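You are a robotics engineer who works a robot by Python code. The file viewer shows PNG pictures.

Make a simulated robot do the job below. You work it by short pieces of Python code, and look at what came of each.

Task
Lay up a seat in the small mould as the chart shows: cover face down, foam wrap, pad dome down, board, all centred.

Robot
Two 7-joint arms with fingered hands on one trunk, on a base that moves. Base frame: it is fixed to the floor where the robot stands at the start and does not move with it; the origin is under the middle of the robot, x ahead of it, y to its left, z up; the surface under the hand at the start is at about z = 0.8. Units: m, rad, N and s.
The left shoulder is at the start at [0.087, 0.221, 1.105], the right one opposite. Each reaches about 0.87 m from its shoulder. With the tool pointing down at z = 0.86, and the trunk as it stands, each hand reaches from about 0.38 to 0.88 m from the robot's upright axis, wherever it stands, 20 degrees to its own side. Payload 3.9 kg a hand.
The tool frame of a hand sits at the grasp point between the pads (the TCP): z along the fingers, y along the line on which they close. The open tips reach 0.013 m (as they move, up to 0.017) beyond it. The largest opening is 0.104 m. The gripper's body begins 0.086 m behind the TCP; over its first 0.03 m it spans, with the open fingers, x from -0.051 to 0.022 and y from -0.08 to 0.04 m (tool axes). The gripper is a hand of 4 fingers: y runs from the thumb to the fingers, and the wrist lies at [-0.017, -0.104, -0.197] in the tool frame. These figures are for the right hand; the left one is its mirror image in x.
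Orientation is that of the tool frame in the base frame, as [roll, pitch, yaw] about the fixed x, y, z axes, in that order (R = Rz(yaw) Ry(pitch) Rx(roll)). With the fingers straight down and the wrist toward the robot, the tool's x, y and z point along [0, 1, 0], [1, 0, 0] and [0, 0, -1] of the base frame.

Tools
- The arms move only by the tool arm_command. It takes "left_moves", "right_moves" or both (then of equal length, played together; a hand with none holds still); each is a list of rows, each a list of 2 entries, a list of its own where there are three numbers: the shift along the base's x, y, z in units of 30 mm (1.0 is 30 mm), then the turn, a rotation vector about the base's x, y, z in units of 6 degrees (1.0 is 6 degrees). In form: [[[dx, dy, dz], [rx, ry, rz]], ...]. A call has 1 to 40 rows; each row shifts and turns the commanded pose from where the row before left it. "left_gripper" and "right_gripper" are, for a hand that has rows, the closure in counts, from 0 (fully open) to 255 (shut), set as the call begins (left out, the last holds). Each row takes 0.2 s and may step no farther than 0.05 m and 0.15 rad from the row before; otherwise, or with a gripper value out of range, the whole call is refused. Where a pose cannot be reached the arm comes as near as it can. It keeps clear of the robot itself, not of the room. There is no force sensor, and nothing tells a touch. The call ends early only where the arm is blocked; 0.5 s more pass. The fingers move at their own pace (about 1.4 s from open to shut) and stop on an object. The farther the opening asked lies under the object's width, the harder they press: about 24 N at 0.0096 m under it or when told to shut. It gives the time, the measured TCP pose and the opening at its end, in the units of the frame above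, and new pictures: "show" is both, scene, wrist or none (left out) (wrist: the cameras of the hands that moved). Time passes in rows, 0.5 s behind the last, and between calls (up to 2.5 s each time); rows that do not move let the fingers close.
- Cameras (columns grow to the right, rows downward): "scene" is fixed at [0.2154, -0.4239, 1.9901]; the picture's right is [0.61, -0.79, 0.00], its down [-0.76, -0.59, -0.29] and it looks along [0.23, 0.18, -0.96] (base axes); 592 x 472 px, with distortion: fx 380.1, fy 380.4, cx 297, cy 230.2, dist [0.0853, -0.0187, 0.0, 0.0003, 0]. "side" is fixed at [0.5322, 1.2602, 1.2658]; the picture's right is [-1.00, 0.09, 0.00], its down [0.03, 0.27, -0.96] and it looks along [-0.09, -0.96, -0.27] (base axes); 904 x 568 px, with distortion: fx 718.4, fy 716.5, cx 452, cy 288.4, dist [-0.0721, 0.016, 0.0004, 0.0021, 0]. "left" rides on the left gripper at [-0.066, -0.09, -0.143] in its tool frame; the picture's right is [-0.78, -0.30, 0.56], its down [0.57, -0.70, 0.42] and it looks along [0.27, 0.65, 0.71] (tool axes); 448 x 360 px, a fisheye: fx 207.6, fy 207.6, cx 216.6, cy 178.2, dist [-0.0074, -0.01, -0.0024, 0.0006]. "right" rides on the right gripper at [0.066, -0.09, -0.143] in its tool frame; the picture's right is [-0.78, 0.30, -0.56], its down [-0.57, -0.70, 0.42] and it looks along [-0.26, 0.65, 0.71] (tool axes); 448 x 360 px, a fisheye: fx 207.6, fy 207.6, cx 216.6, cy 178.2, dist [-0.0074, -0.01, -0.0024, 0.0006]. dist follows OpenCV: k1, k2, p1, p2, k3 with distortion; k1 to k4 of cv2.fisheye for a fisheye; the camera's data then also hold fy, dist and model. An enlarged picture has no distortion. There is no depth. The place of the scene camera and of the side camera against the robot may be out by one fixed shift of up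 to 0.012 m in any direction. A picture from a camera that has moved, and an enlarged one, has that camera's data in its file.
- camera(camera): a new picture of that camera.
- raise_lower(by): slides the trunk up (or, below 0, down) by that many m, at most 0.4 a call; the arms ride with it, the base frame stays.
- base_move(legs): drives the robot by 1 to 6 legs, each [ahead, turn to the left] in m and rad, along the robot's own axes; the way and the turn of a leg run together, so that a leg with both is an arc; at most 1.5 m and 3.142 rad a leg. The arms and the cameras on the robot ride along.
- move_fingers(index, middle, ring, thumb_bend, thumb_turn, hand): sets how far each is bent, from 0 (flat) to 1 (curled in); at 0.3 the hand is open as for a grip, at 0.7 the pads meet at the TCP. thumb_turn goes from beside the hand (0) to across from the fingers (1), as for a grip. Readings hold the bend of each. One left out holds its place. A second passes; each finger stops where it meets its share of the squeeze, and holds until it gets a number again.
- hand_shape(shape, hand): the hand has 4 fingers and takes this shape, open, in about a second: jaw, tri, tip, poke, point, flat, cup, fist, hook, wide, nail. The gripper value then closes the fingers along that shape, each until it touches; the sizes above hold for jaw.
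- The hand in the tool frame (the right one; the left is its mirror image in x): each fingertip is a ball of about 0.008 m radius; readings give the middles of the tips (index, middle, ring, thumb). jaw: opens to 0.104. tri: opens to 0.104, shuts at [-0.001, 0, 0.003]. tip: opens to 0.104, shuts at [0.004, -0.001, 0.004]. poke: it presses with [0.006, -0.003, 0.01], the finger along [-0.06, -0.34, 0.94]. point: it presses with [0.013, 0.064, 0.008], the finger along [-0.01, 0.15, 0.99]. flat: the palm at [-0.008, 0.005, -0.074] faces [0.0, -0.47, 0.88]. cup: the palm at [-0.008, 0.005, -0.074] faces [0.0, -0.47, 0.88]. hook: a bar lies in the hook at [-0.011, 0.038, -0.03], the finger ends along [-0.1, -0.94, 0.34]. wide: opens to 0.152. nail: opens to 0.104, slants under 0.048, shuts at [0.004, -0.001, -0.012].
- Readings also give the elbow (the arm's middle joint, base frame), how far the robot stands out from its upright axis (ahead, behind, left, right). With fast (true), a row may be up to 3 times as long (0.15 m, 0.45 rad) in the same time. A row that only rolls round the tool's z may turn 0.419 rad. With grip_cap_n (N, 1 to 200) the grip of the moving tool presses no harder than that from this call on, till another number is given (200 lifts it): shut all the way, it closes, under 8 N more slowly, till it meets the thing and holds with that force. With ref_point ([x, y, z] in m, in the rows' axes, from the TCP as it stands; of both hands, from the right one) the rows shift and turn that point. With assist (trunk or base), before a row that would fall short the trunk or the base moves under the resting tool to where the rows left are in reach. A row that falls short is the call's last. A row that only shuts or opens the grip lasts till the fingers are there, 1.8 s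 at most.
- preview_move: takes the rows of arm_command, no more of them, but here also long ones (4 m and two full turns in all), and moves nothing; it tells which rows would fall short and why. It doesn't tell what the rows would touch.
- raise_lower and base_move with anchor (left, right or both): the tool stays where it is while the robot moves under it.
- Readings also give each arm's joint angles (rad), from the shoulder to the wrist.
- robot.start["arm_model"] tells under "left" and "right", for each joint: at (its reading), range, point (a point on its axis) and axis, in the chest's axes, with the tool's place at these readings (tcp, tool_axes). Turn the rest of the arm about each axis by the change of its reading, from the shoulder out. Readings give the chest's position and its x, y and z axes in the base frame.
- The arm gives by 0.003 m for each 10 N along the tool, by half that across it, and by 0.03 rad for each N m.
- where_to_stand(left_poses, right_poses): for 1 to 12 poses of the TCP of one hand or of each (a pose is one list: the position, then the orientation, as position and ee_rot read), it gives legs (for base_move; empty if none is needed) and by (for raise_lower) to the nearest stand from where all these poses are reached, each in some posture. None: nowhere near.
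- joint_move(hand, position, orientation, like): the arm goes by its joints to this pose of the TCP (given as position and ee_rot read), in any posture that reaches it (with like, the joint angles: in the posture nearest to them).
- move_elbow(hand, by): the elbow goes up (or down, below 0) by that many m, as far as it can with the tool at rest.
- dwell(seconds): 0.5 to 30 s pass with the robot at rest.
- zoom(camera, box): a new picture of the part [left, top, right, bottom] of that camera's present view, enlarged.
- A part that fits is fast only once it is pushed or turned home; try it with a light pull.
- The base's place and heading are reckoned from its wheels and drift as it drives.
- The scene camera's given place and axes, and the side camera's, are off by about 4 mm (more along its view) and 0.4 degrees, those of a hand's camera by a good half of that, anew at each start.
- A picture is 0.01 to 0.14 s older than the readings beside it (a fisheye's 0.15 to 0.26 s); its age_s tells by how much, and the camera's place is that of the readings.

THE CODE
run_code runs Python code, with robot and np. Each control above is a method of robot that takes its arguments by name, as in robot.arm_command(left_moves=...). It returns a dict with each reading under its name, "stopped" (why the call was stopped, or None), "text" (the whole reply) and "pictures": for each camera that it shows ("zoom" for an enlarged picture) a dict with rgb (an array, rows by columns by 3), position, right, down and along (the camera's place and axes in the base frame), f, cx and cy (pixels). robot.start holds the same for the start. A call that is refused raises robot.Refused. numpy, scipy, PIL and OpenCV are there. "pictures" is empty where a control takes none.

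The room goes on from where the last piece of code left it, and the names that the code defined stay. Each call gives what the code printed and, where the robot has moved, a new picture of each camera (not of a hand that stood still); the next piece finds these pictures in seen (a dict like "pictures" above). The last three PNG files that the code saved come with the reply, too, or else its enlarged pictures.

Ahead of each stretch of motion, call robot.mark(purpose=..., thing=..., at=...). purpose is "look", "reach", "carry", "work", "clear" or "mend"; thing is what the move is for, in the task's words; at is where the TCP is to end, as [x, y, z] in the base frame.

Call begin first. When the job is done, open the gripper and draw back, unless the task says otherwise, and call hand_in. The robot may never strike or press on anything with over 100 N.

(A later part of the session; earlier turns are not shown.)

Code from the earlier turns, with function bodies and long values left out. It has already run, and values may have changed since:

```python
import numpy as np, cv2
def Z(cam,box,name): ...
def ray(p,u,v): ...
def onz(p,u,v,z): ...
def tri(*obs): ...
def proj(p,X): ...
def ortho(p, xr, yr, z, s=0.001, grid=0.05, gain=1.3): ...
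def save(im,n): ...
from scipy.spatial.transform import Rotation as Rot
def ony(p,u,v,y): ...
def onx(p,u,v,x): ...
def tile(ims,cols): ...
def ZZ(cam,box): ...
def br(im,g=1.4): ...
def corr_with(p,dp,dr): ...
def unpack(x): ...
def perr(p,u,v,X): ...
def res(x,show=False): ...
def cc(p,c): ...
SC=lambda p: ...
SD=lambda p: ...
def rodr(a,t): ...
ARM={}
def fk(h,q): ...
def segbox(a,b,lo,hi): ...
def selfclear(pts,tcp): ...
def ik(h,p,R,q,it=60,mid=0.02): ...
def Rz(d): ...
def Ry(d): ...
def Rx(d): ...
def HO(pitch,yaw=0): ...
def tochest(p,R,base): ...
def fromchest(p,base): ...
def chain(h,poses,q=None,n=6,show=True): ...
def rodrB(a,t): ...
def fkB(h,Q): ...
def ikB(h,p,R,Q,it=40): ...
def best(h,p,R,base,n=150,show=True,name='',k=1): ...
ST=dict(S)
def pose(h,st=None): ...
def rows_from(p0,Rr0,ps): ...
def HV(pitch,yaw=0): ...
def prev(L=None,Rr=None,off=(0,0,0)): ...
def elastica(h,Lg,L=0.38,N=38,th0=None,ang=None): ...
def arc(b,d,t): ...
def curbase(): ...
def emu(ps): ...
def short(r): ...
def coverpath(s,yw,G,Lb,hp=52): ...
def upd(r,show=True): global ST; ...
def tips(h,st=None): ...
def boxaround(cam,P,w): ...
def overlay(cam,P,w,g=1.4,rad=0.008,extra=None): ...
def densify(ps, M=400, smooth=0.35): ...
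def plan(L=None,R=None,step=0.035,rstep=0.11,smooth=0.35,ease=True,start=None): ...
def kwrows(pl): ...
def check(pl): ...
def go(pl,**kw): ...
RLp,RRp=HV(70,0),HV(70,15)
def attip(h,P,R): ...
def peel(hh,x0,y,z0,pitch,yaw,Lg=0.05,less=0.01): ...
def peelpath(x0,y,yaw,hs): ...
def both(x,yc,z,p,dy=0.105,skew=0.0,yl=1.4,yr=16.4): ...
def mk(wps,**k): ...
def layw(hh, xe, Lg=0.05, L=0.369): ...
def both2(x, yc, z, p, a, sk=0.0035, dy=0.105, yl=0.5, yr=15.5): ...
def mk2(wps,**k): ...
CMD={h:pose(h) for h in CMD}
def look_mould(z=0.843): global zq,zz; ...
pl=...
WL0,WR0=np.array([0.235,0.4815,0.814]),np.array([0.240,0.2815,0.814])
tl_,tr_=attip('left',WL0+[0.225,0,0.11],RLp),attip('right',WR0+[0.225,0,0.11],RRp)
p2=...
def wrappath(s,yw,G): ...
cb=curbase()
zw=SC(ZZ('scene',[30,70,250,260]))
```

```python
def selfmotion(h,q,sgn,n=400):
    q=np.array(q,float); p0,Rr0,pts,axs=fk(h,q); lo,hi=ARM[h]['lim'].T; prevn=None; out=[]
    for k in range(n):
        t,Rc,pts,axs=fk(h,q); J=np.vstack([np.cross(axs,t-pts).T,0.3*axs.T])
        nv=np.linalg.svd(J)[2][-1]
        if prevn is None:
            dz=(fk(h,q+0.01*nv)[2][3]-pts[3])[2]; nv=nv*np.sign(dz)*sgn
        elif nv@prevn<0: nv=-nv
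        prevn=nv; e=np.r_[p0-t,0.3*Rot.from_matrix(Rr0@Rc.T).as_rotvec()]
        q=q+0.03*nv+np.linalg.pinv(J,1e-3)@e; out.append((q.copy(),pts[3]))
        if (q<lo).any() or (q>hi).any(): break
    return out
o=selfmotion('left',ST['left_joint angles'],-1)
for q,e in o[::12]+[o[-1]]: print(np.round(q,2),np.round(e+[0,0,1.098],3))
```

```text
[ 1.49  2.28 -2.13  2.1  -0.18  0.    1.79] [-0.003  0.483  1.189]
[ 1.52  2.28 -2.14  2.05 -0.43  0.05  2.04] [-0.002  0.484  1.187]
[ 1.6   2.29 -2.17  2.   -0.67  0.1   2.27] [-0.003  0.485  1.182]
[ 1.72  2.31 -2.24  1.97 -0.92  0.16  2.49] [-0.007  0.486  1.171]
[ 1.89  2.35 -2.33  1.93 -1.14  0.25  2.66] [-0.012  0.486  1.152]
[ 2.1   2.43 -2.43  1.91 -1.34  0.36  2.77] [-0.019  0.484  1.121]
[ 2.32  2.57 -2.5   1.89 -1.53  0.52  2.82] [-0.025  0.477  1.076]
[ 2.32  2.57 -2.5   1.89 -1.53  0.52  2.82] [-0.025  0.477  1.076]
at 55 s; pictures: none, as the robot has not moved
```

```python
o=selfmotion('left',ST['left_joint angles'],1)
for q,e in o[::14]+[o[-1]]: print(np.round(q,2),np.round(e+[0,0,1.098],3))
G=(-0.302,0,0,0.0)
for zt_ in(0.11,0.04):
    p,R=attip('left',WL0+[0,0,zt_],RLp); pc,Rc=tochest(p,R,G)
    Q,err,pts=ikB('left',pc,Rc,np.array([[-0.3,0.68,0.37,2.03,0.84,-0.86,-0.08],[-0.2,1.1,0.0,2.0,1.0,-0.6,0.0],[-0.0,1.5,-0.5,2.0,1.4,-0.4,0.0]]))
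    for q1 in Q:
        q0=np.array(ST['left_joint angles']); T,_,pp,_=fkB('left',q0+np.linspace(0,1,7)[:,None]*(q1-q0))
        print(zt_,np.round(q1,2)); print(np.round(fromchest(T,G),2).tolist())
```

```text
[ 1.49  2.28 -2.13  2.11 -0.13 -0.01  1.75] [-0.003  0.483  1.189]
[ 1.51  2.29 -2.14  2.16  0.15 -0.06  1.45] [-0.005  0.483  1.188]
[ 1.59  2.31 -2.19  2.21  0.43 -0.12  1.16] [-0.009  0.483  1.181]
[ 1.74  2.34 -2.28  2.24  0.67 -0.2   0.88] [-0.016  0.483  1.166]
[ 1.95  2.41 -2.4   2.25  0.86 -0.31  0.63] [-0.025  0.482  1.138]
[ 2.19  2.54 -2.52  2.25  0.97 -0.47  0.41] [-0.033  0.476  1.093]
[ 2.24  2.57 -2.54  2.25  0.99 -0.51  0.36] [-0.034  0.474  1.081]
0.11 [-0.34  0.77  0.54  2.24  0.93 -1.07  0.06]
[[0.18, 0.48, 0.9], [0.26, 0.41, 0.93], [0.3, 0.31, 0.94], [0.32, 0.24, 0.95], [0.31, 0.25, 0.96], [0.28, 0.34, 0.95], [0.18, 0.48, 0.91]]
0.11 [-0.65  1.12  0.55  2.22  1.   -0.71  0.32]
[[0.18, 0.48, 0.9], [0.24, 0.43, 0.92], [0.27, 0.35, 0.91], [0.28, 0.3, 0.9], [0.28, 0.29, 0.9], [0.25, 0.36, 0.9], [0.18, 0.48, 0.91]]
0.11 [ 0.06  2.46 -0.7   2.25  2.28  0.3  -0.07]
[[0.18, 0.48, 0.9], [0.17, 0.5, 0.92], [0.17, 0.52, 0.94], [0.17, 0.52, 0.95], [0.17, 0.52, 0.95], [0.18, 0.5, 0.94], [0.18, 0.48, 0.91]]
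0.04 [-0.38  0.67  0.43  2.17  0.85 -0.93 -0.02]
[[0.18, 0.48, 0.9], [0.25, 0.4, 0.92], [0.3, 0.3, 0.91], [0.31, 0.23, 0.91], [0.31, 0.24, 0.91], [0.28, 0.33, 0.89], [0.18, 0.48, 0.84]]
0.04 [-0.6   1.04  0.35  2.15  0.85 -0.6   0.3 ]
[[0.18, 0.48, 0.9], [0.23, 0.43, 0.9], [0.27, 0.35, 0.88], [0.28, 0.29, 0.86], [0.28, 0.28, 0.86], [0.25, 0.35, 0.85], [0.18, 0.48, 0.84]]
0.04 [-0.76  1.27  0.34  2.13  0.72 -0.39  0.6 ]
[[0.18, 0.48, 0.9], [0.22, 0.44, 0.9], [0.24, 0.38, 0.87], [0.25, 0.33, 0.85], [0.25, 0.32, 0.84], [0.23, 0.37, 0.83], [0.18, 0.48, 0.84]]
at 55 s; pictures: none, as the robot has not moved
```

```python
q=np.array(ST['left_joint angles'])[None]; p,R=pose('left')
for bx in np.linspace(-0.076,-0.30,12):
    pc,Rc=tochest(p,R,(bx,0,0,0)); q,err,pts=ikB('left',pc,Rc,q,it=15)
print(np.round(q,2),err,fromchest(pts[0,3],G))
for sg in(-1,1):
    o=selfmotion('left',q[0],sg,n=220); print(sg)
    for q_,e in o[::20]+[o[-1]]: print(np.round(q_,2),np.round(fromchest(e,G),3))
```

```text
[[ 1.58  1.53 -2.13  1.46  0.53 -0.02  1.48]] [0.] [-0.0899  0.4731  1.181 ]
-1
[ 1.58  1.53 -2.12  1.46  0.55 -0.03  1.46] [-0.09   0.473  1.181]
[ 1.46  1.55 -1.92  1.52  0.9  -0.13  1.06] [-0.095  0.478  1.172]
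[ 1.18  1.56 -1.52  1.54  1.07 -0.25  0.79] [-0.103  0.486  1.148]
[ 0.86  1.51 -1.07  1.54  1.12 -0.38  0.62] [-0.111  0.492  1.114]
[ 0.58  1.37 -0.63  1.52  1.08 -0.55  0.45] [-0.116  0.491  1.065]
[ 0.44  1.11 -0.23  1.49  0.95 -0.78  0.24] [-0.11   0.47   0.998]
[ 0.46  0.78  0.09  1.47  0.75 -1.01  0.  ] [-0.084  0.419  0.937]
[ 0.58  0.48  0.38  1.43  0.5  -1.19 -0.26] [-0.044  0.35   0.908]
[ 0.78  0.23  0.71  1.39  0.23 -1.29 -0.53] [0.    0.281 0.92 ]
[ 1.03  0.09  1.06  1.35 -0.04 -1.31 -0.79] [0.038 0.228 0.964]
[ 1.3   0.05  1.44  1.3  -0.31 -1.27 -1.04] [0.065 0.199 1.026]
[ 1.55  0.11  1.81  1.25 -0.57 -1.17 -1.25] [0.077 0.195 1.094]
1
[ 1.58  1.53 -2.13  1.46  0.51 -0.02  1.5 ] [-0.09   0.473  1.181]
[ 1.55  1.52 -2.12  1.38  0.09  0.06  1.92] [-0.089  0.474  1.178]
[ 1.44  1.53 -1.96  1.29 -0.32  0.13  2.29] [-0.091  0.477  1.167]
[ 1.25  1.53 -1.67  1.23 -0.7   0.22  2.58] [-0.095  0.482  1.15 ]
[ 1.01  1.5  -1.29  1.18 -1.02  0.32  2.77] [-0.1    0.487  1.125]
[ 0.76  1.43 -0.86  1.15 -1.31  0.45  2.87] [-0.104  0.489  1.092]
[ 0.57  1.28 -0.44  1.13 -1.61  0.61  2.9 ] [-0.106  0.484  1.047]
[ 0.48  1.05 -0.04  1.14 -1.92  0.81  2.85] [-0.099  0.463  0.993]
[ 0.49  0.77  0.32  1.17 -2.24  1.    2.72] [-0.079  0.421  0.943]
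[ 0.59  0.5   0.66  1.22 -2.55  1.16  2.53] [-0.047  0.362  0.915]
[ 0.76  0.27  0.99  1.29 -2.85  1.27  2.3 ] [-0.009  0.298  0.916]
[ 0.77  0.26  1.01  1.29 -2.86  1.28  2.28] [-0.007  0.295  0.917]
at 55 s; pictures: none, as the robot has not moved
```

```python
robot.mark(purpose='reach',thing='foam wrap',at=[0.18,0.48,0.81])
r=upd(robot.base_move(legs=[[-0.22,0]],anchor='left'))
CMD={h:pose(h) for h in CMD}
G=curbase(); print(G)
r=prev(emu(wrappath(1,0,G)),emu(wrappath(-1,15,G))); print(short(r))
for sg in(-1,1):
    o=selfmotion('left',ST['left_joint angles'],sg,n=140); print(sg)
    for q_,e in o[::25]+[o[-1]]: print(np.round(q_,2),np.round(fromchest(e,G),3))
```

```text
t 60.4 stopped None base [-0.2969, -0.0044, 0.012] chest [-0.295, 0.0003, 1.0985]
  left [0.4023, 0.4844, 0.9056] [2.793, -0.002, 1.574] w 0.0968 bend [0.3, 0.3, 0.3, 0.36, 0.98] q [ 1.51  1.53 -2.06  1.39  0.08  0.05  1.91] elb [-0.0908, 0.4766, 1.1774]
  right [0.1895, 0.2675, 0.9062] [2.789, -0.001, 1.832] w 0.1039 bend [0.3, 0.3, 0.3, 0.3, 0.97] q [ 1.35  0.05 -1.4   1.62  0.28 -1.54  1.62] elb [0.0641, -0.1388, 1.0319]
(-0.295, 0.0003, np.float64(0.36668798242515677), 0.0012000000000000899)
left hand would fall short: row 8, 9, 10, 11, 12, 13 (row 8: joint 1, 2 at its end (1 is at the shoulder); short by 0.246 m and 0.017 rad
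-1
[ 1.5   1.53 -2.06  1.38  0.05  0.05  1.93] [-0.088  0.478  1.174]
[ 1.36  1.54 -1.84  1.28 -0.46  0.15  2.38] [-0.09   0.482  1.16 ]
[ 1.09  1.52 -1.43  1.22 -0.9   0.27  2.69] [-0.096  0.488  1.135]
[ 0.77  1.44 -0.91  1.17 -1.27  0.42  2.86] [-0.102  0.491  1.097]
[ 0.53  1.25 -0.38  1.15 -1.64  0.62  2.9 ] [-0.104  0.484  1.04 ]
[ 0.46  0.94  0.1   1.16 -2.03  0.87  2.8 ] [-0.092  0.451  0.971]
[ 0.48  0.75  0.35  1.19 -2.25  1.01  2.7 ] [-0.076  0.418  0.938]
1
[ 1.51  1.53 -2.07  1.39  0.1   0.05  1.89] [-0.088  0.478  1.174]
[ 1.51  1.54 -2.03  1.49  0.61 -0.05  1.37] [-0.09   0.478  1.176]
[ 1.27  1.56 -1.66  1.55  0.96 -0.19  0.92] [-0.098  0.486  1.157]
[ 0.88  1.52 -1.12  1.55  1.08 -0.35  0.66] [-0.108  0.494  1.119]
[ 0.54  1.34 -0.57  1.53  1.06 -0.56  0.43] [-0.115  0.492  1.058]
[ 0.42  0.99 -0.1   1.5   0.88 -0.86  0.15] [-0.102  0.456  0.971]
[ 0.45  0.76  0.11  1.48  0.73 -1.02 -0.02] [-0.081  0.417  0.932]
at 61 s; pictures: scene, right, side
```

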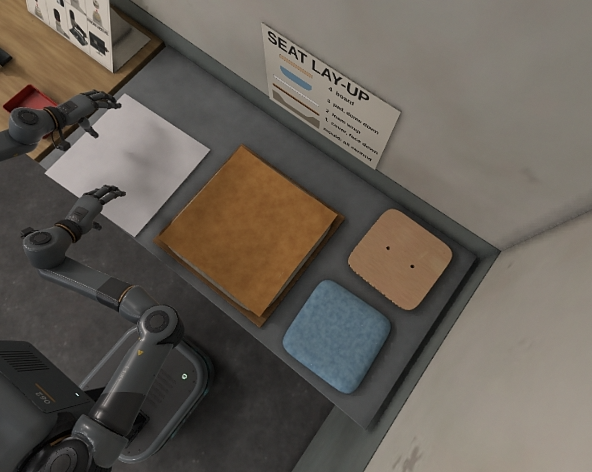

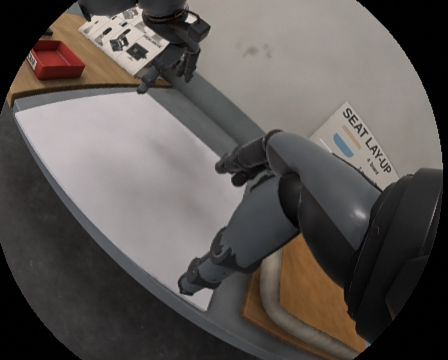

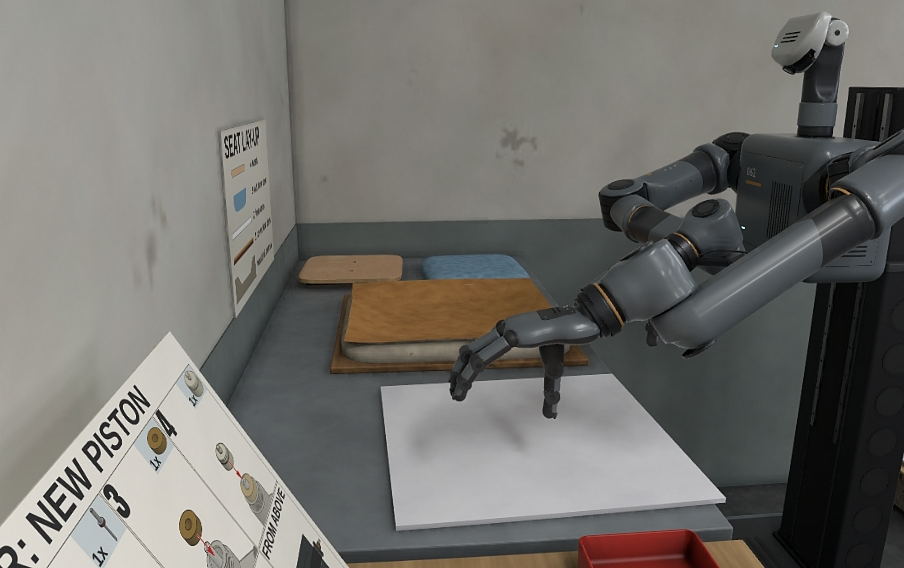

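```python
q0=np.array(ST['left_joint angles'])
def jpath(h,q0,q1,G,n=7):
    T,Rm,pp,_=fkB(h,q0+np.linspace(0,1,n)[:,None]*(q1-q0)); return fromchest(T,G),Rm,pp
for xt_,zt_ in((0.0,0.085),(0.1,0.10),(0.2,0.11)):
    p,R=attip('left',WL0+[xt_,0,zt_],RLp); pc,Rc=tochest(p,R,G)
    Q,err,pts=ikB('left',pc,Rc,np.array([[-0.1,0.9,0.2,2.0,0.9,-0.8,0.1],[0.0,1.3,-0.3,1.9,1.1,-0.45,0.4],[0.4,1.6,-0.9,1.9,1.2,-0.25,0.6]]))
    for q1,e,pt in zip(Q,err,pts):
        T,Rm,pp=jpath('left',q0,q1,G)
        print(xt_,np.round(q1,2),round(e,4),'elb',np.round(fromchest(pt[3],G),2)); print('   ',np.round(T,2).tolist())
```

```text
0.0 [-0.49  0.88  0.49  2.23  0.93 -0.87  0.14] 0.0 elb [-0.32  0.45  0.94]
    [[0.4, 0.48, 0.9], [0.42, 0.37, 0.87], [0.4, 0.28, 0.85], [0.38, 0.26, 0.85], [0.34, 0.29, 0.85], [0.28, 0.38, 0.87], [0.18, 0.48, 0.88]]
0.0 [-0.95  1.37  0.56  2.19  0.81 -0.38  0.65] 0.0 elb [-0.33  0.5   1.09]
    [[0.4, 0.48, 0.9], [0.39, 0.41, 0.85], [0.36, 0.37, 0.82], [0.32, 0.37, 0.81], [0.28, 0.4, 0.82], [0.23, 0.44, 0.84], [0.18, 0.48, 0.88]]
0.0 [ 1.86  2.36 -2.45  2.2   0.5  -0.18  0.97] 0.0 elb [-0.32  0.48  1.15]
    [[0.4, 0.48, 0.9], [0.36, 0.51, 0.91], [0.32, 0.53, 0.91], [0.28, 0.54, 0.9], [0.24, 0.53, 0.9], [0.21, 0.51, 0.89], [0.18, 0.48, 0.88]]
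0.1 [-0.09  0.96  0.25  1.96  0.87 -0.92  0.19] 0.0 elb [-0.22  0.47  0.94]
    [[0.4, 0.48, 0.9], [0.43, 0.39, 0.9], [0.44, 0.33, 0.89], [0.43, 0.31, 0.89], [0.4, 0.33, 0.9], [0.36, 0.39, 0.9], [0.28, 0.48, 0.9]]
0.1 [-0.31  1.51  0.08  1.95  0.91 -0.47  0.64] 0.0 elb [-0.24  0.51  1.08]
    [[0.4, 0.48, 0.9], [0.4, 0.45, 0.88], [0.39, 0.43, 0.87], [0.37, 0.43, 0.86], [0.35, 0.44, 0.87], [0.32, 0.46, 0.88], [0.28, 0.48, 0.9]]
0.1 [-0.35  1.91 -0.2   1.73 -0.32  0.01  2.18] 0.0 elb [-0.21  0.5   1.18]
    [[0.4, 0.48, 0.9], [0.38, 0.48, 0.87], [0.35, 0.5, 0.86], [0.32, 0.51, 0.86], [0.3, 0.52, 0.88], [0.29, 0.51, 0.89], [0.28, 0.48, 0.9]]
0.2 [ 0.32  0.98 -0.01  1.61  0.86 -0.9   0.16] 0.0 elb [-0.12  0.46  0.96]
    [[0.4, 0.48, 0.9], [0.45, 0.42, 0.92], [0.47, 0.38, 0.94], [0.48, 0.36, 0.94], [0.46, 0.38, 0.94], [0.43, 0.42, 0.93], [0.38, 0.48, 0.91]]
0.2 [ 0.35  1.31 -0.34  1.63  1.   -0.64  0.41] 0.0 elb [-0.14  0.5   1.03]
    [[0.4, 0.48, 0.9], [0.43, 0.45, 0.91], [0.44, 0.44, 0.92], [0.44, 0.43, 0.92], [0.43, 0.44, 0.91], [0.41, 0.46, 0.91], [0.38, 0.48, 0.91]]
0.2 [ 0.59  1.54 -0.79  1.65  1.04 -0.42  0.64] 0.0 elb [-0.14  0.5   1.1 ]
    [[0.4, 0.48, 0.9], [0.41, 0.47, 0.91], [0.42, 0.47, 0.91], [0.42, 0.47, 0.91], [0.41, 0.48, 0.91], [0.4, 0.48, 0.91], [0.38, 0.48, 0.91]]
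at 61 s; pictures: none, as the robot has not moved
```

```python
p,R=attip('left',WL0+[0.17,0,0.115],RLp); pc,Rc=tochest(p,R,G)
Q,err,pts=ikB('left',pc,Rc,np.array([[0.25,1.28,-0.25,1.72,1.0,-0.66,0.42]])); print(Q,err); print(np.round(jpath('left',q0,Q[0],G)[0],3))
robot.mark(purpose='reach',thing='foam wrap',at=p.tolist())
r=upd(robot.joint_move(hand='left',position=p.tolist(),orientation=Rot.from_matrix(R).as_euler('xyz').tolist(),like=Q[0].tolist()))
CMD['left']=(p,R)
G=curbase()
r=prev(emu(wrappath(1,0,G)),emu(wrappath(-1,15,G))); print(short(r))
z1,i1=overlay('scene',np.r_[tips('left'),tips('right')],130); z3,i3=overlay('side',np.r_[tips('left'),tips('right')],230,1.3)
save(i1,'a.png'); save(i3,'b.png')
```

```text
[[ 0.1838  1.343  -0.1883  1.7436  0.9925 -0.6527  0.4343]] [0.]
[[0.403 0.484 0.904]
 [0.424 0.448 0.907]
 [0.432 0.428 0.907]
 [0.428 0.423 0.907]
 [0.412 0.433 0.906]
 [0.385 0.453 0.907]
 [0.348 0.482 0.912]]
t 64.3 stopped None base [-0.2968, -0.0044, 0.012] chest [-0.2952, 0.0002, 1.0985]
  left [0.3483, 0.4824, 0.9123] [2.794, 0.002, 1.573] w 0.0968 bend [0.3, 0.3, 0.3, 0.36, 0.98] q [ 0.19  1.34 -0.19  1.74  1.   -0.65  0.43] elb [-0.1687, 0.5025, 1.036]
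  right [0.1893, 0.2675, 0.9065] [2.789, -0.001, 1.832] w 0.1039 bend [0.3, 0.3, 0.3, 0.3, 0.97] q [ 1.34  0.05 -1.4   1.62  0.28 -1.54  1.62] elb [0.0587, -0.1372, 1.0305]
every row is in reach
at 65 s; pictures: scene, left, side, a.png, b.png
```

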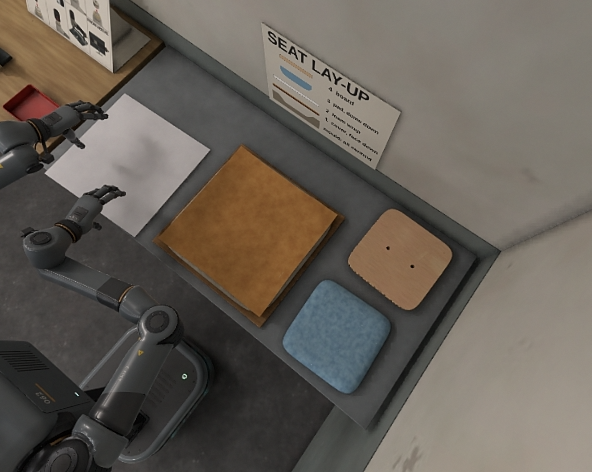

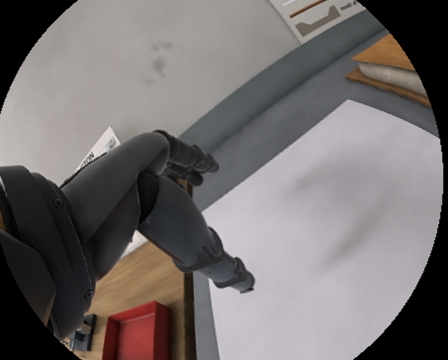

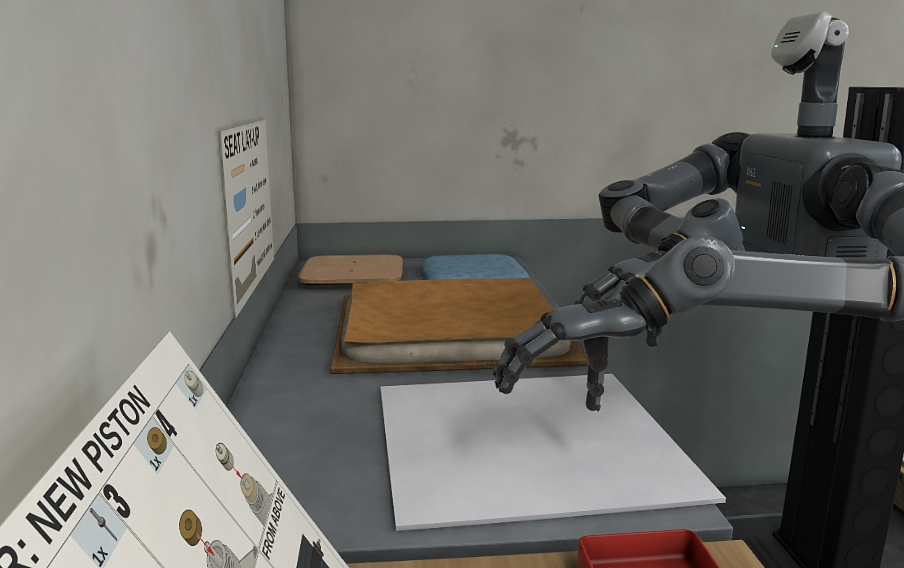

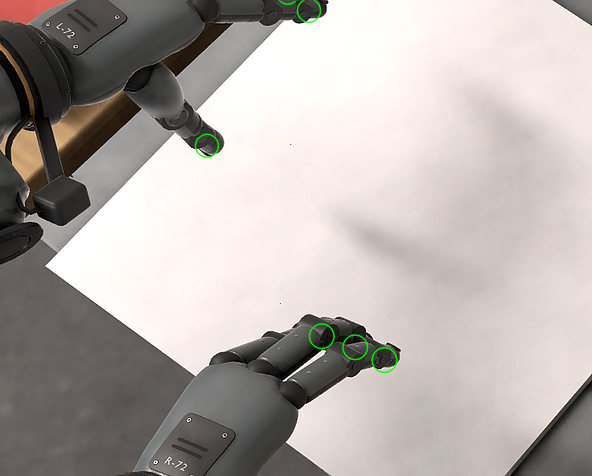

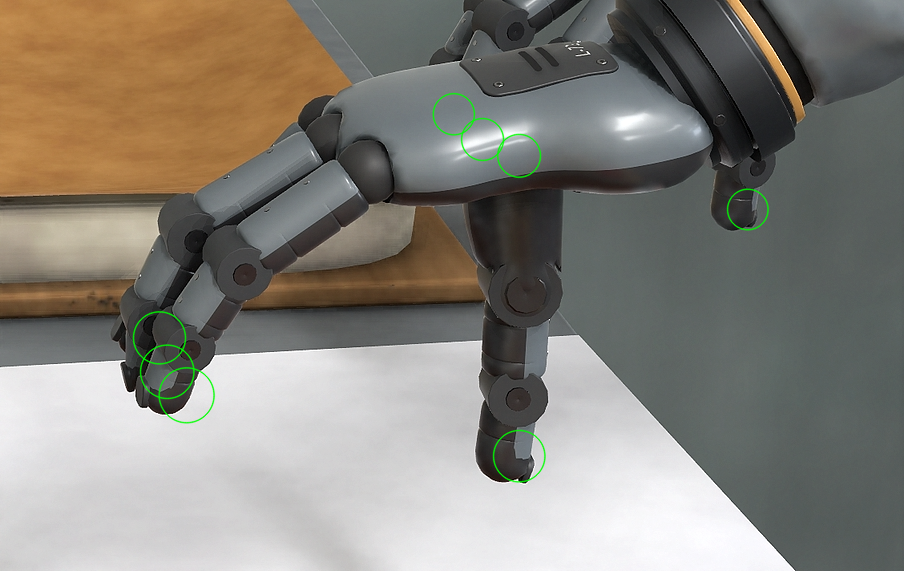

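```python
X,e=tri((z1,211,143),(z3,502,457)); print(X-tips('left')[3],e)
print('right thumb',-perr(z3,731,211,tips('right')[3]),'right index',-perr(z1,388,357,tips('right')[0]))
zl=cc(ZZ('left',[320,40,420,130]),'left'); zr=cc(ZZ('right',[190,270,290,360]),'right')
save(br(tile([zl['rgb'],zr['rgb']],2),1.2),'a.png')
zw=SC(ZZ('scene',[130,130,290,260])); save(br(zw['rgb'],1.1),'b.png')
```

```text
[ 0.0041 -0.001  -0.0006] [np.float64(0.0009060566616612947), np.float64(0.0009060566616612438)]
right thumb [ 0.0058 -0.0018 -0.0012] right index [ 0.0165 -0.0323 -0.0199]
at 68 s; pictures: a.png, b.png
```

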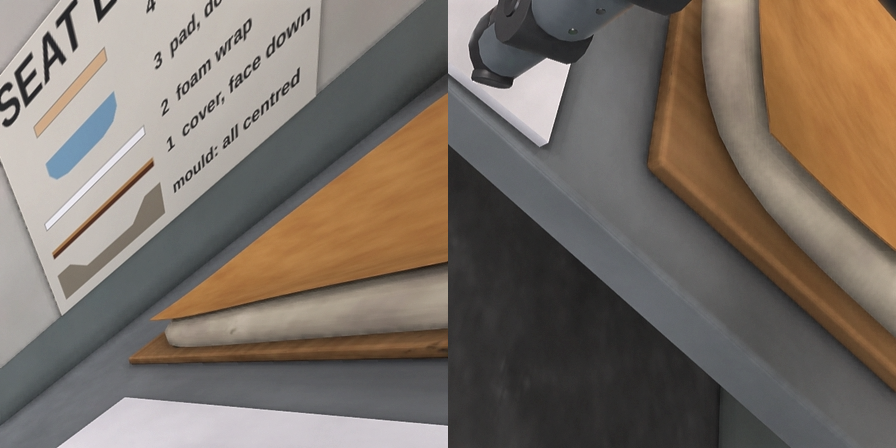

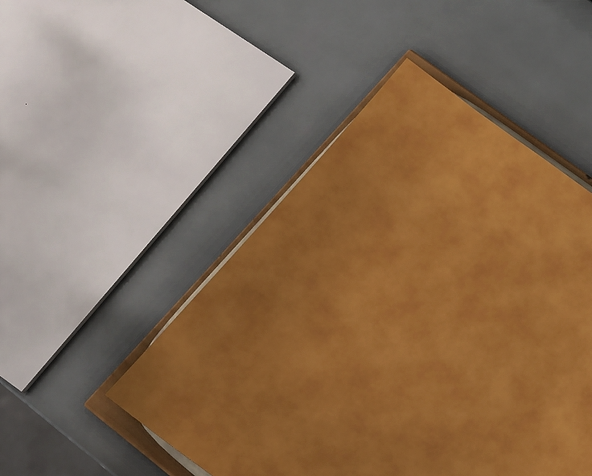

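```python
print(np.array([0.2033,0.137,0.812])-onz(zr,203,163,0.812))
DR=np.array([0.005,-0.001,0])
pl=plan(L=[attip('left',WL0+[0.02,0,0.085],RLp),attip('left',WL0+[0,0,0.008],RLp)],R=[attip('right',WR0+[0.0,0,0.07],RRp),attip('right',WR0+[0,0,0.008],RRp)],step=0.04)
for h,P0,Rm,D in(('left',WL0,RLp,0.037),('right',WR0,RRp,0.046)):
    pl[h]+=[attip(h,P0-DR+[-f*D,0,dz],Rm) for f,dz in((0,-0.001),(0,-0.0065),(0.1,-0.0065),(0.4,-0.0065),(0.75,-0.0065),(1,-0.0065))]
    print(h,np.round([(p+DR+R@np.array(ST[h+'_fingertips'][3]))[[0,2]] for p,R in pl[h]],3).tolist())
robot.mark(purpose='work',thing='foam wrap',at=pl['left'][-1][0].tolist())
if check(pl): go(pl,left_gripper=0)
save(ortho(SC(ZZ('scene',[30,70,250,260])),(0.05,0.67),(0.1,0.7),0.806,0.0008,gain=1.1),'b.png')
```

```text
[ 0.01   -0.0089  0.    ]
left [[0.279, 0.887], [0.241, 0.88], [0.204, 0.872], [0.167, 0.863], [0.138, 0.839], [0.128, 0.802], [0.123, 0.784], [0.123, 0.775], [0.123, 0.769], [0.119, 0.769], [0.108, 0.769], [0.095, 0.769], [0.086, 0.769]]
right [[0.139, 0.88], [0.136, 0.87], [0.134, 0.861], [0.132, 0.849], [0.13, 0.828], [0.13, 0.798], [0.13, 0.783], [0.13, 0.774], [0.13, 0.769], [0.126, 0.769], [0.112, 0.769], [0.096, 0.769], [0.084, 0.769]]
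13 rows: every row is in reach
t 71.0 stopped None base [-0.2968, -0.0045, 0.012] chest [-0.2968, -0.0006, 1.0991]
  left [0.1362, 0.482, 0.7934] [2.779, 0.001, 1.571] w 0.0941 bend [0.31, 0.29, 0.3, 0.36, 0.98] q [-0.8   1.03  0.3   2.17  0.72 -0.38  0.36] elb [-0.3743, 0.4605, 1.0051]
  right [0.1354, 0.2685, 0.7939] [2.773, -0.001, 1.825] w 0.1012 bend [0.31, 0.29, 0.3, 0.29, 0.97] q [ 1.19 -0.03 -1.65  1.57  0.1  -1.52  1.82] elb [0.0367, -0.1329, 0.9796]
  left err mm [ 0.  -1.2  2.9] deg [-0.1 -0.8  0. ]
  right err mm [1.3 1.2 3.7] deg [ 0.3 -1.1 -0.4]
at 71 s; pictures: scene, right, left, side, b.png
```

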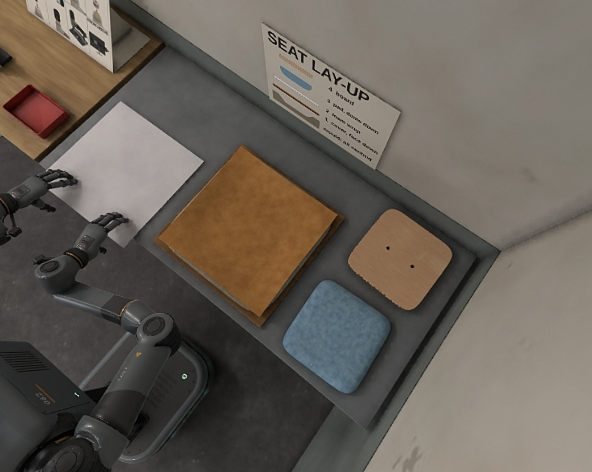

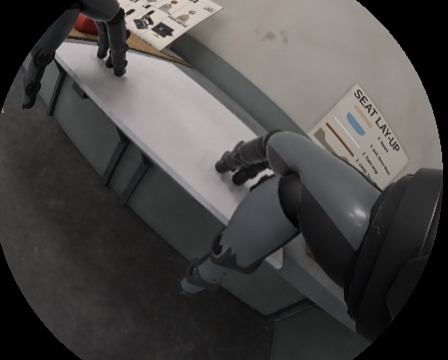

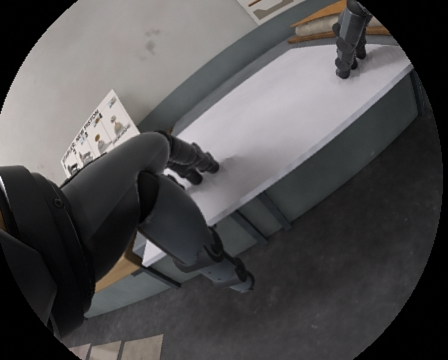

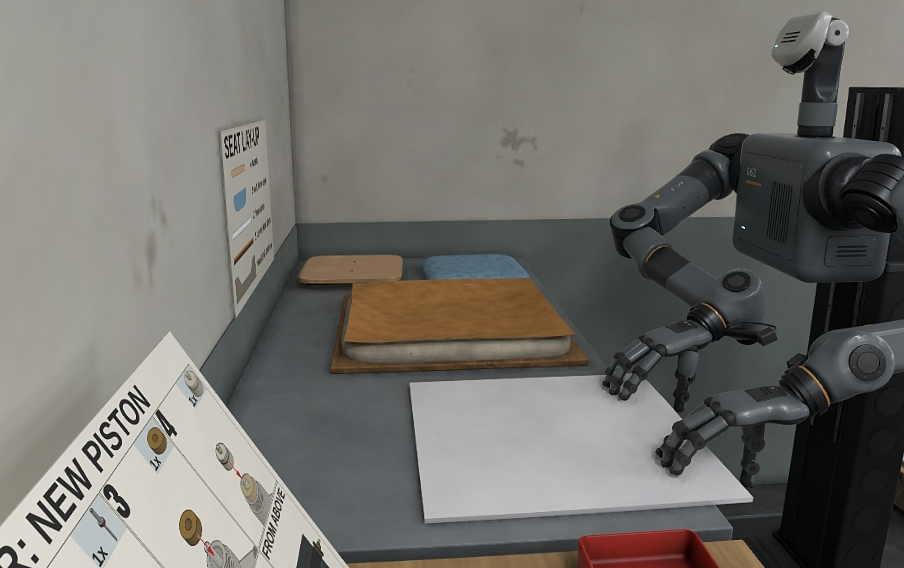

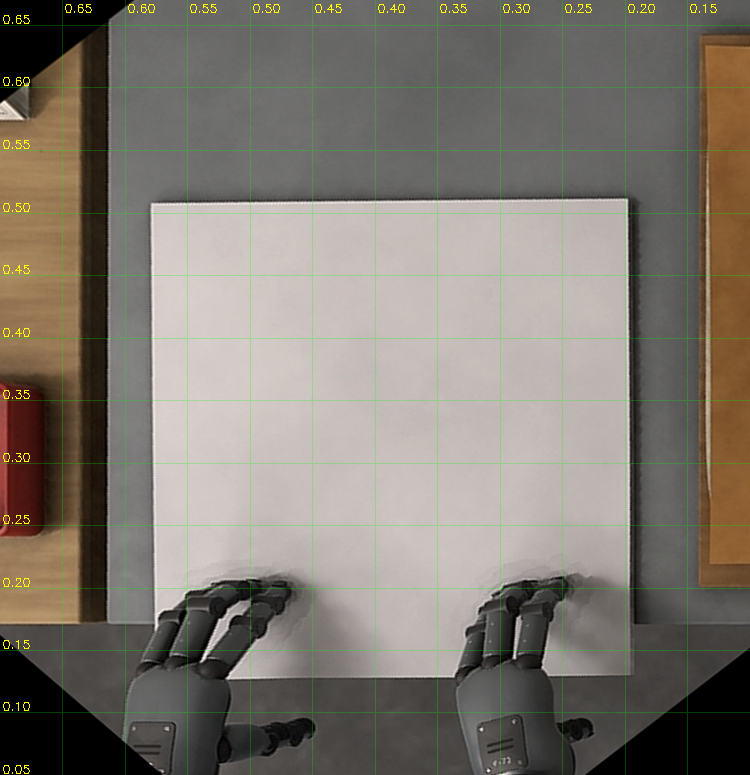

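```python
GL,GR=(np.array([0.149,0.4845,0.807]),HV(33,0)),(np.array([0.151,0.2845,0.807]),HV(33,15))
pl={h:[(CMD[h][0]+[-0.001,0,0.011],CMD[h][1])] for h in CMD}
p2=plan(L=[GL],R=[GR],start={h:pl[h][-1] for h in pl})
for h in pl:
    pl[h]+=p2[h]
    print(h,np.round([np.r_[(p+DR+R@np.array(ST[h+'_fingertips'][3]))[[0,2]],(p+DR+R@np.array(ST[h+'_fingertips'][1]))[[0,2]]] for p,R in pl[h]],3).tolist())
robot.mark(purpose='reach',thing='foam wrap',at=GL[0].tolist())
if check(pl):
    r=go(pl)
    if not r['stopped']:
        z3,i3=overlay('side',np.r_[tips('left'),tips('right')]+DR,230,1.1); save(i3,'c.png')
        go({h:[CMD[h]] for h in CMD},left_gripper=255,right_gripper=255)
print(tips('left')+DR,tips('right')+DR)
z3,i3=overlay('side',np.r_[tips('left'),tips('right')]+DR,200,1.1); save(i3,'a.png')
save(ortho(SC(ZZ('scene',[30,70,250,260])),(0.05,0.67),(0.1,0.7),0.806,0.0008,gain=1.1),'b.png')
```

```text
left [[0.085, 0.78, 0.199, 0.819], [0.087, 0.778, 0.198, 0.823], [0.091, 0.773, 0.197, 0.83], [0.096, 0.769, 0.195, 0.836], [0.102, 0.765, 0.193, 0.843], [0.108, 0.761, 0.19, 0.849], [0.114, 0.758, 0.187, 0.854], [0.118, 0.757, 0.185, 0.856]]
right [[0.083, 0.78, 0.197, 0.819], [0.086, 0.777, 0.197, 0.823], [0.091, 0.773, 0.197, 0.83], [0.096, 0.768, 0.196, 0.836], [0.102, 0.764, 0.194, 0.843], [0.109, 0.76, 0.192, 0.849], [0.116, 0.757, 0.19, 0.854], [0.12, 0.756, 0.188, 0.856]]
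8 rows: every row is in reach
t 73.8 stopped None base [-0.2968, -0.0045, 0.012] chest [-0.2957, 0.0006, 1.0994]
  left [0.1435, 0.4863, 0.8064] [2.151, 0.001, 1.571] w 0.0952 bend [0.33, 0.3, 0.3, 0.36, 0.98] q [-0.74  0.74  0.15  1.99  0.61  0.37  0.14] elb [-0.3966, 0.4016, 0.9402]
  right [0.1464, 0.2867, 0.8082] [2.149, 0.002, 1.829] w 0.1025 bend [0.33, 0.3, 0.3, 0.3, 0.97] q [ 1.07 -0.18 -1.87  1.23 -0.54 -1.62  2.05] elb [0.0017, -0.1057, 0.9417]
  left err mm [-0.5  0.8 -0.6] deg [-0.1  0.2  0. ]
  right err mm [0.4 1.2 1.2] deg [-0.1  0.1 -0.2]
t 78.5 stopped None base [-0.2968, -0.0045, 0.012] chest [-0.2961, 0.0002, 1.0995]
  left [0.144, 0.4836, 0.809] [2.142, 0.001, 1.57] w 0.0 bend [0.67, 0.7, 0.71, 0.69, 1.0] q [-0.74  0.74  0.15  1.99  0.61  0.37  0.14] elb [-0.3961, 0.4025, 0.9407]
  right [0.1451, 0.2857, 0.8091] [2.148, 0.001, 1.828] w 0.0 bend [0.68, 0.69, 0.71, 0.69, 1.0] q [ 1.07 -0.18 -1.87  1.23 -0.54 -1.62  2.05] elb [0.0006, -0.1045, 0.9435]
  left err mm [ 0.  -1.9  2. ] deg [-0.1 -0.3 -0. ]
  right err mm [-0.9  0.2  2.1] deg [-0.1  0.1 -0.3]
[[0.1573 0.4755 0.8126]
 [0.1567 0.4933 0.8115]
 [0.1517 0.5121 0.8102]
 [0.143  0.4827 0.7936]] [[0.1553 0.2936 0.8107]
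 [0.1605 0.2761 0.8124]
 [0.1605 0.2559 0.8114]
 [0.1437 0.2832 0.7924]]
at 79 s; pictures: scene, right, left, side, c.png, a.png, b.png
```

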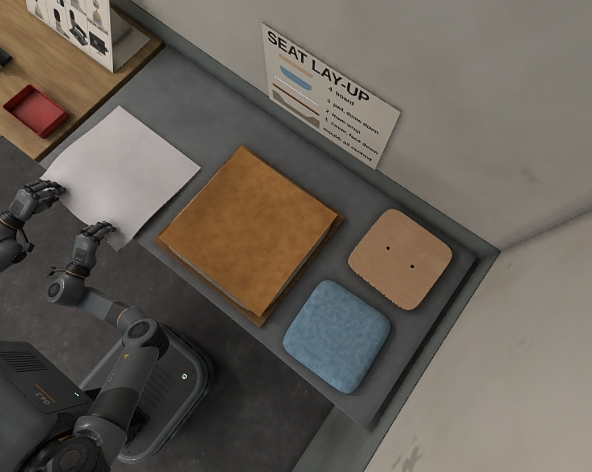

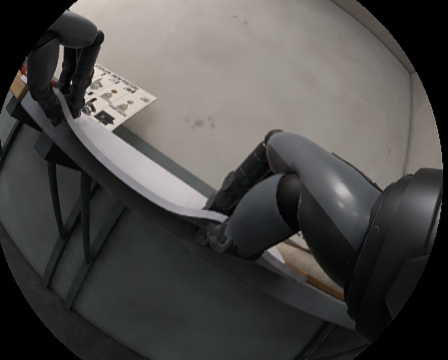

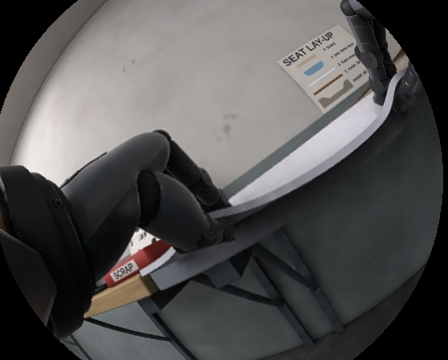

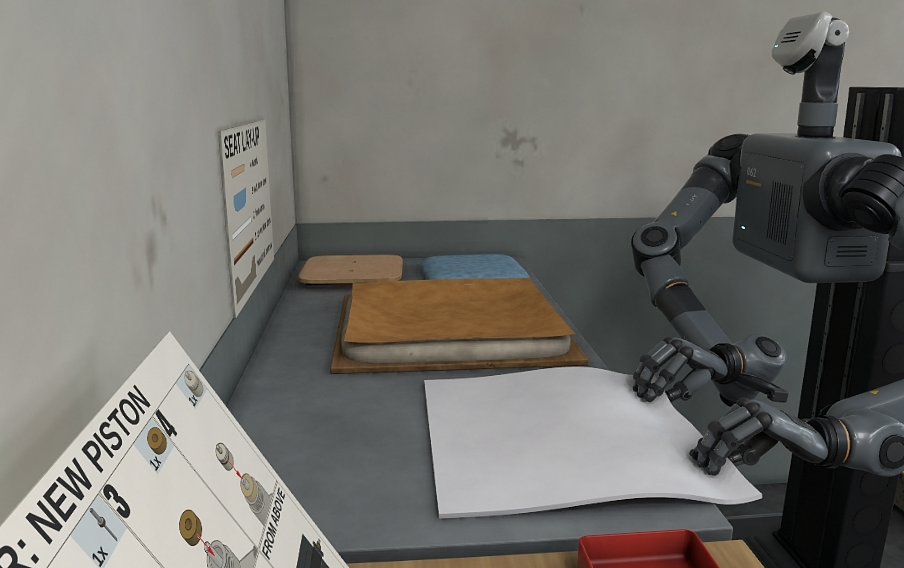

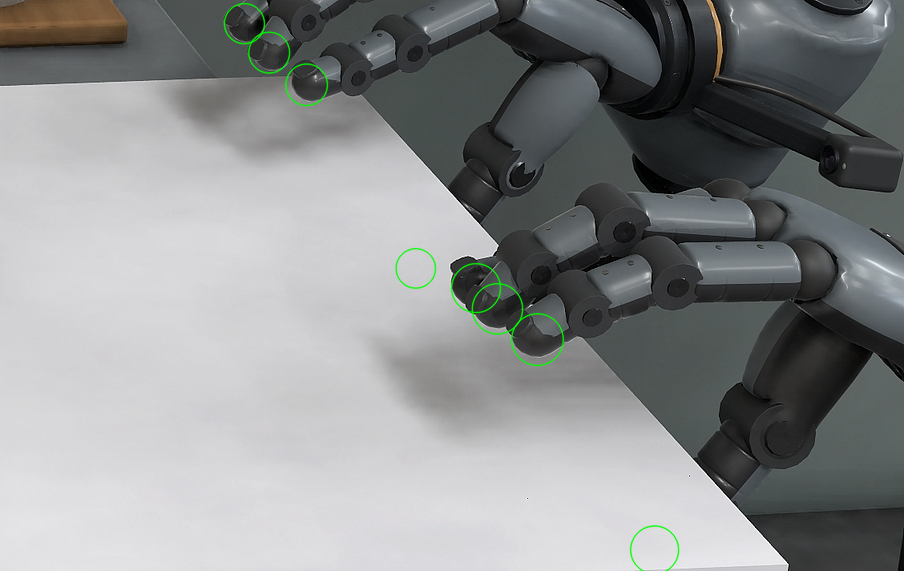

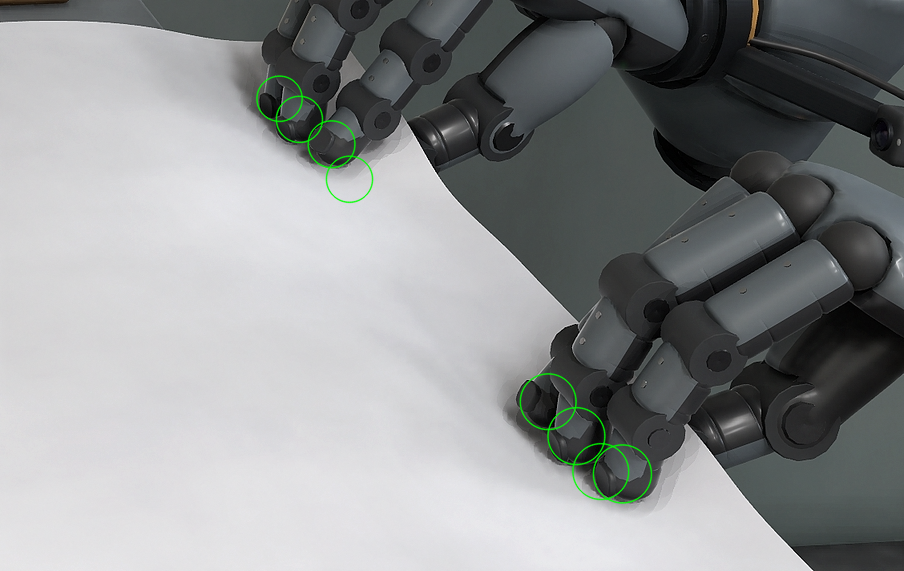

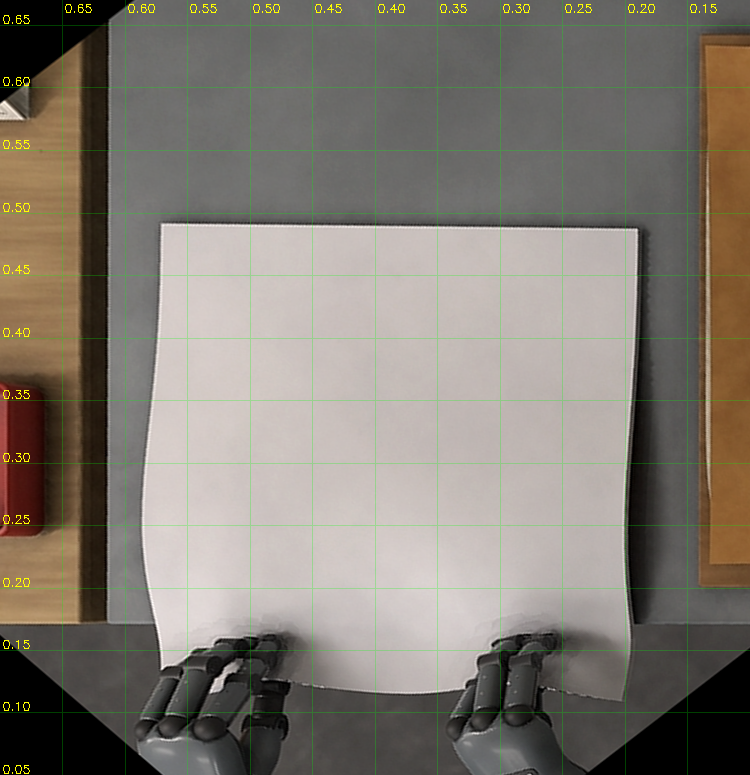

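```python
def bw(x,yc,z,p,dy=0.10,sk=0.0,yl=0.3,yr=15.3,a=90):
    d=np.array([-np.cos(np.radians(a)),0,np.sin(np.radians(a))])*sk/2
    return (np.array([x,yc+dy,z])+d,HO(p,yl)),(np.array([x,yc-dy,z])-d,HO(p,yr))
def mkw(wps,kk={},**k):
    B=[bw(*w,**kk) for w in wps]; return plan(L=[b[0] for b in B],R=[b[1] for b in B],**k)
wa=[(0.156,0.3845,0.85,36),(0.19,0.3845,0.93,44),(0.27,0.3845,1.05,50),(0.335,0.38,1.14,52),(0.36,0.35,1.195,52)]
wb=[(0.44,0.12,1.21,52),(0.52,-0.082,1.2,52),(0.46,-0.082,1.14,52),(0.35,-0.082,1.03,50),(0.28,-0.082,0.93,42),(0.265,-0.082,0.875,30),(0.2,-0.082,0.875,30)]
check(mkw(wa+wb,step=0.048,rstep=0.14,ease=False))
pl=mkw(wa,step=0.035)
robot.mark(purpose='carry',thing='foam wrap',at=pl['left'][-1][0].tolist())
if check(pl): go(pl)
zz=SD(ZZ('side',[330,60,760,520])); save(br(zz['rgb'],1.1),'a.png')
zq=SC(ZZ('scene',[20,20,260,250])); save(br(zq['rgb'],1.2),'b.png')
```

```text
29 rows: every row is in reach
15 rows: every row is in reach
t 82.5 stopped None base [-0.2968, -0.0045, 0.012] chest [-0.2964, -0.0003, 1.0986]
  left [0.3549, 0.4522, 1.1947] [2.477, -0.008, 1.57] w 0.0 bend [0.68, 0.71, 0.72, 0.69, 1.0] q [-0.05  2.04  0.15  1.78  1.31 -0.35  0.77] elb [-0.1985, 0.4771, 1.2297]
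  right [0.3576, 0.2526, 1.1949] [2.461, -0.209, 1.732] w 0.0 bend [0.7, 0.71, 0.72, 0.66, 1.0] q [ 1.7   0.13 -1.05  1.23  0.32 -1.3   1.49] elb [0.0712, -0.1244, 1.1512]
  left err mm [-0.1  1.2 -0.3] deg [ 0.2 -0.1 -0.2]
  right err mm [ 2.6  1.6 -0.1] deg [-0.   0.  -0.3]
at 83 s; pictures: scene, right, left, side, a.png, b.png
```

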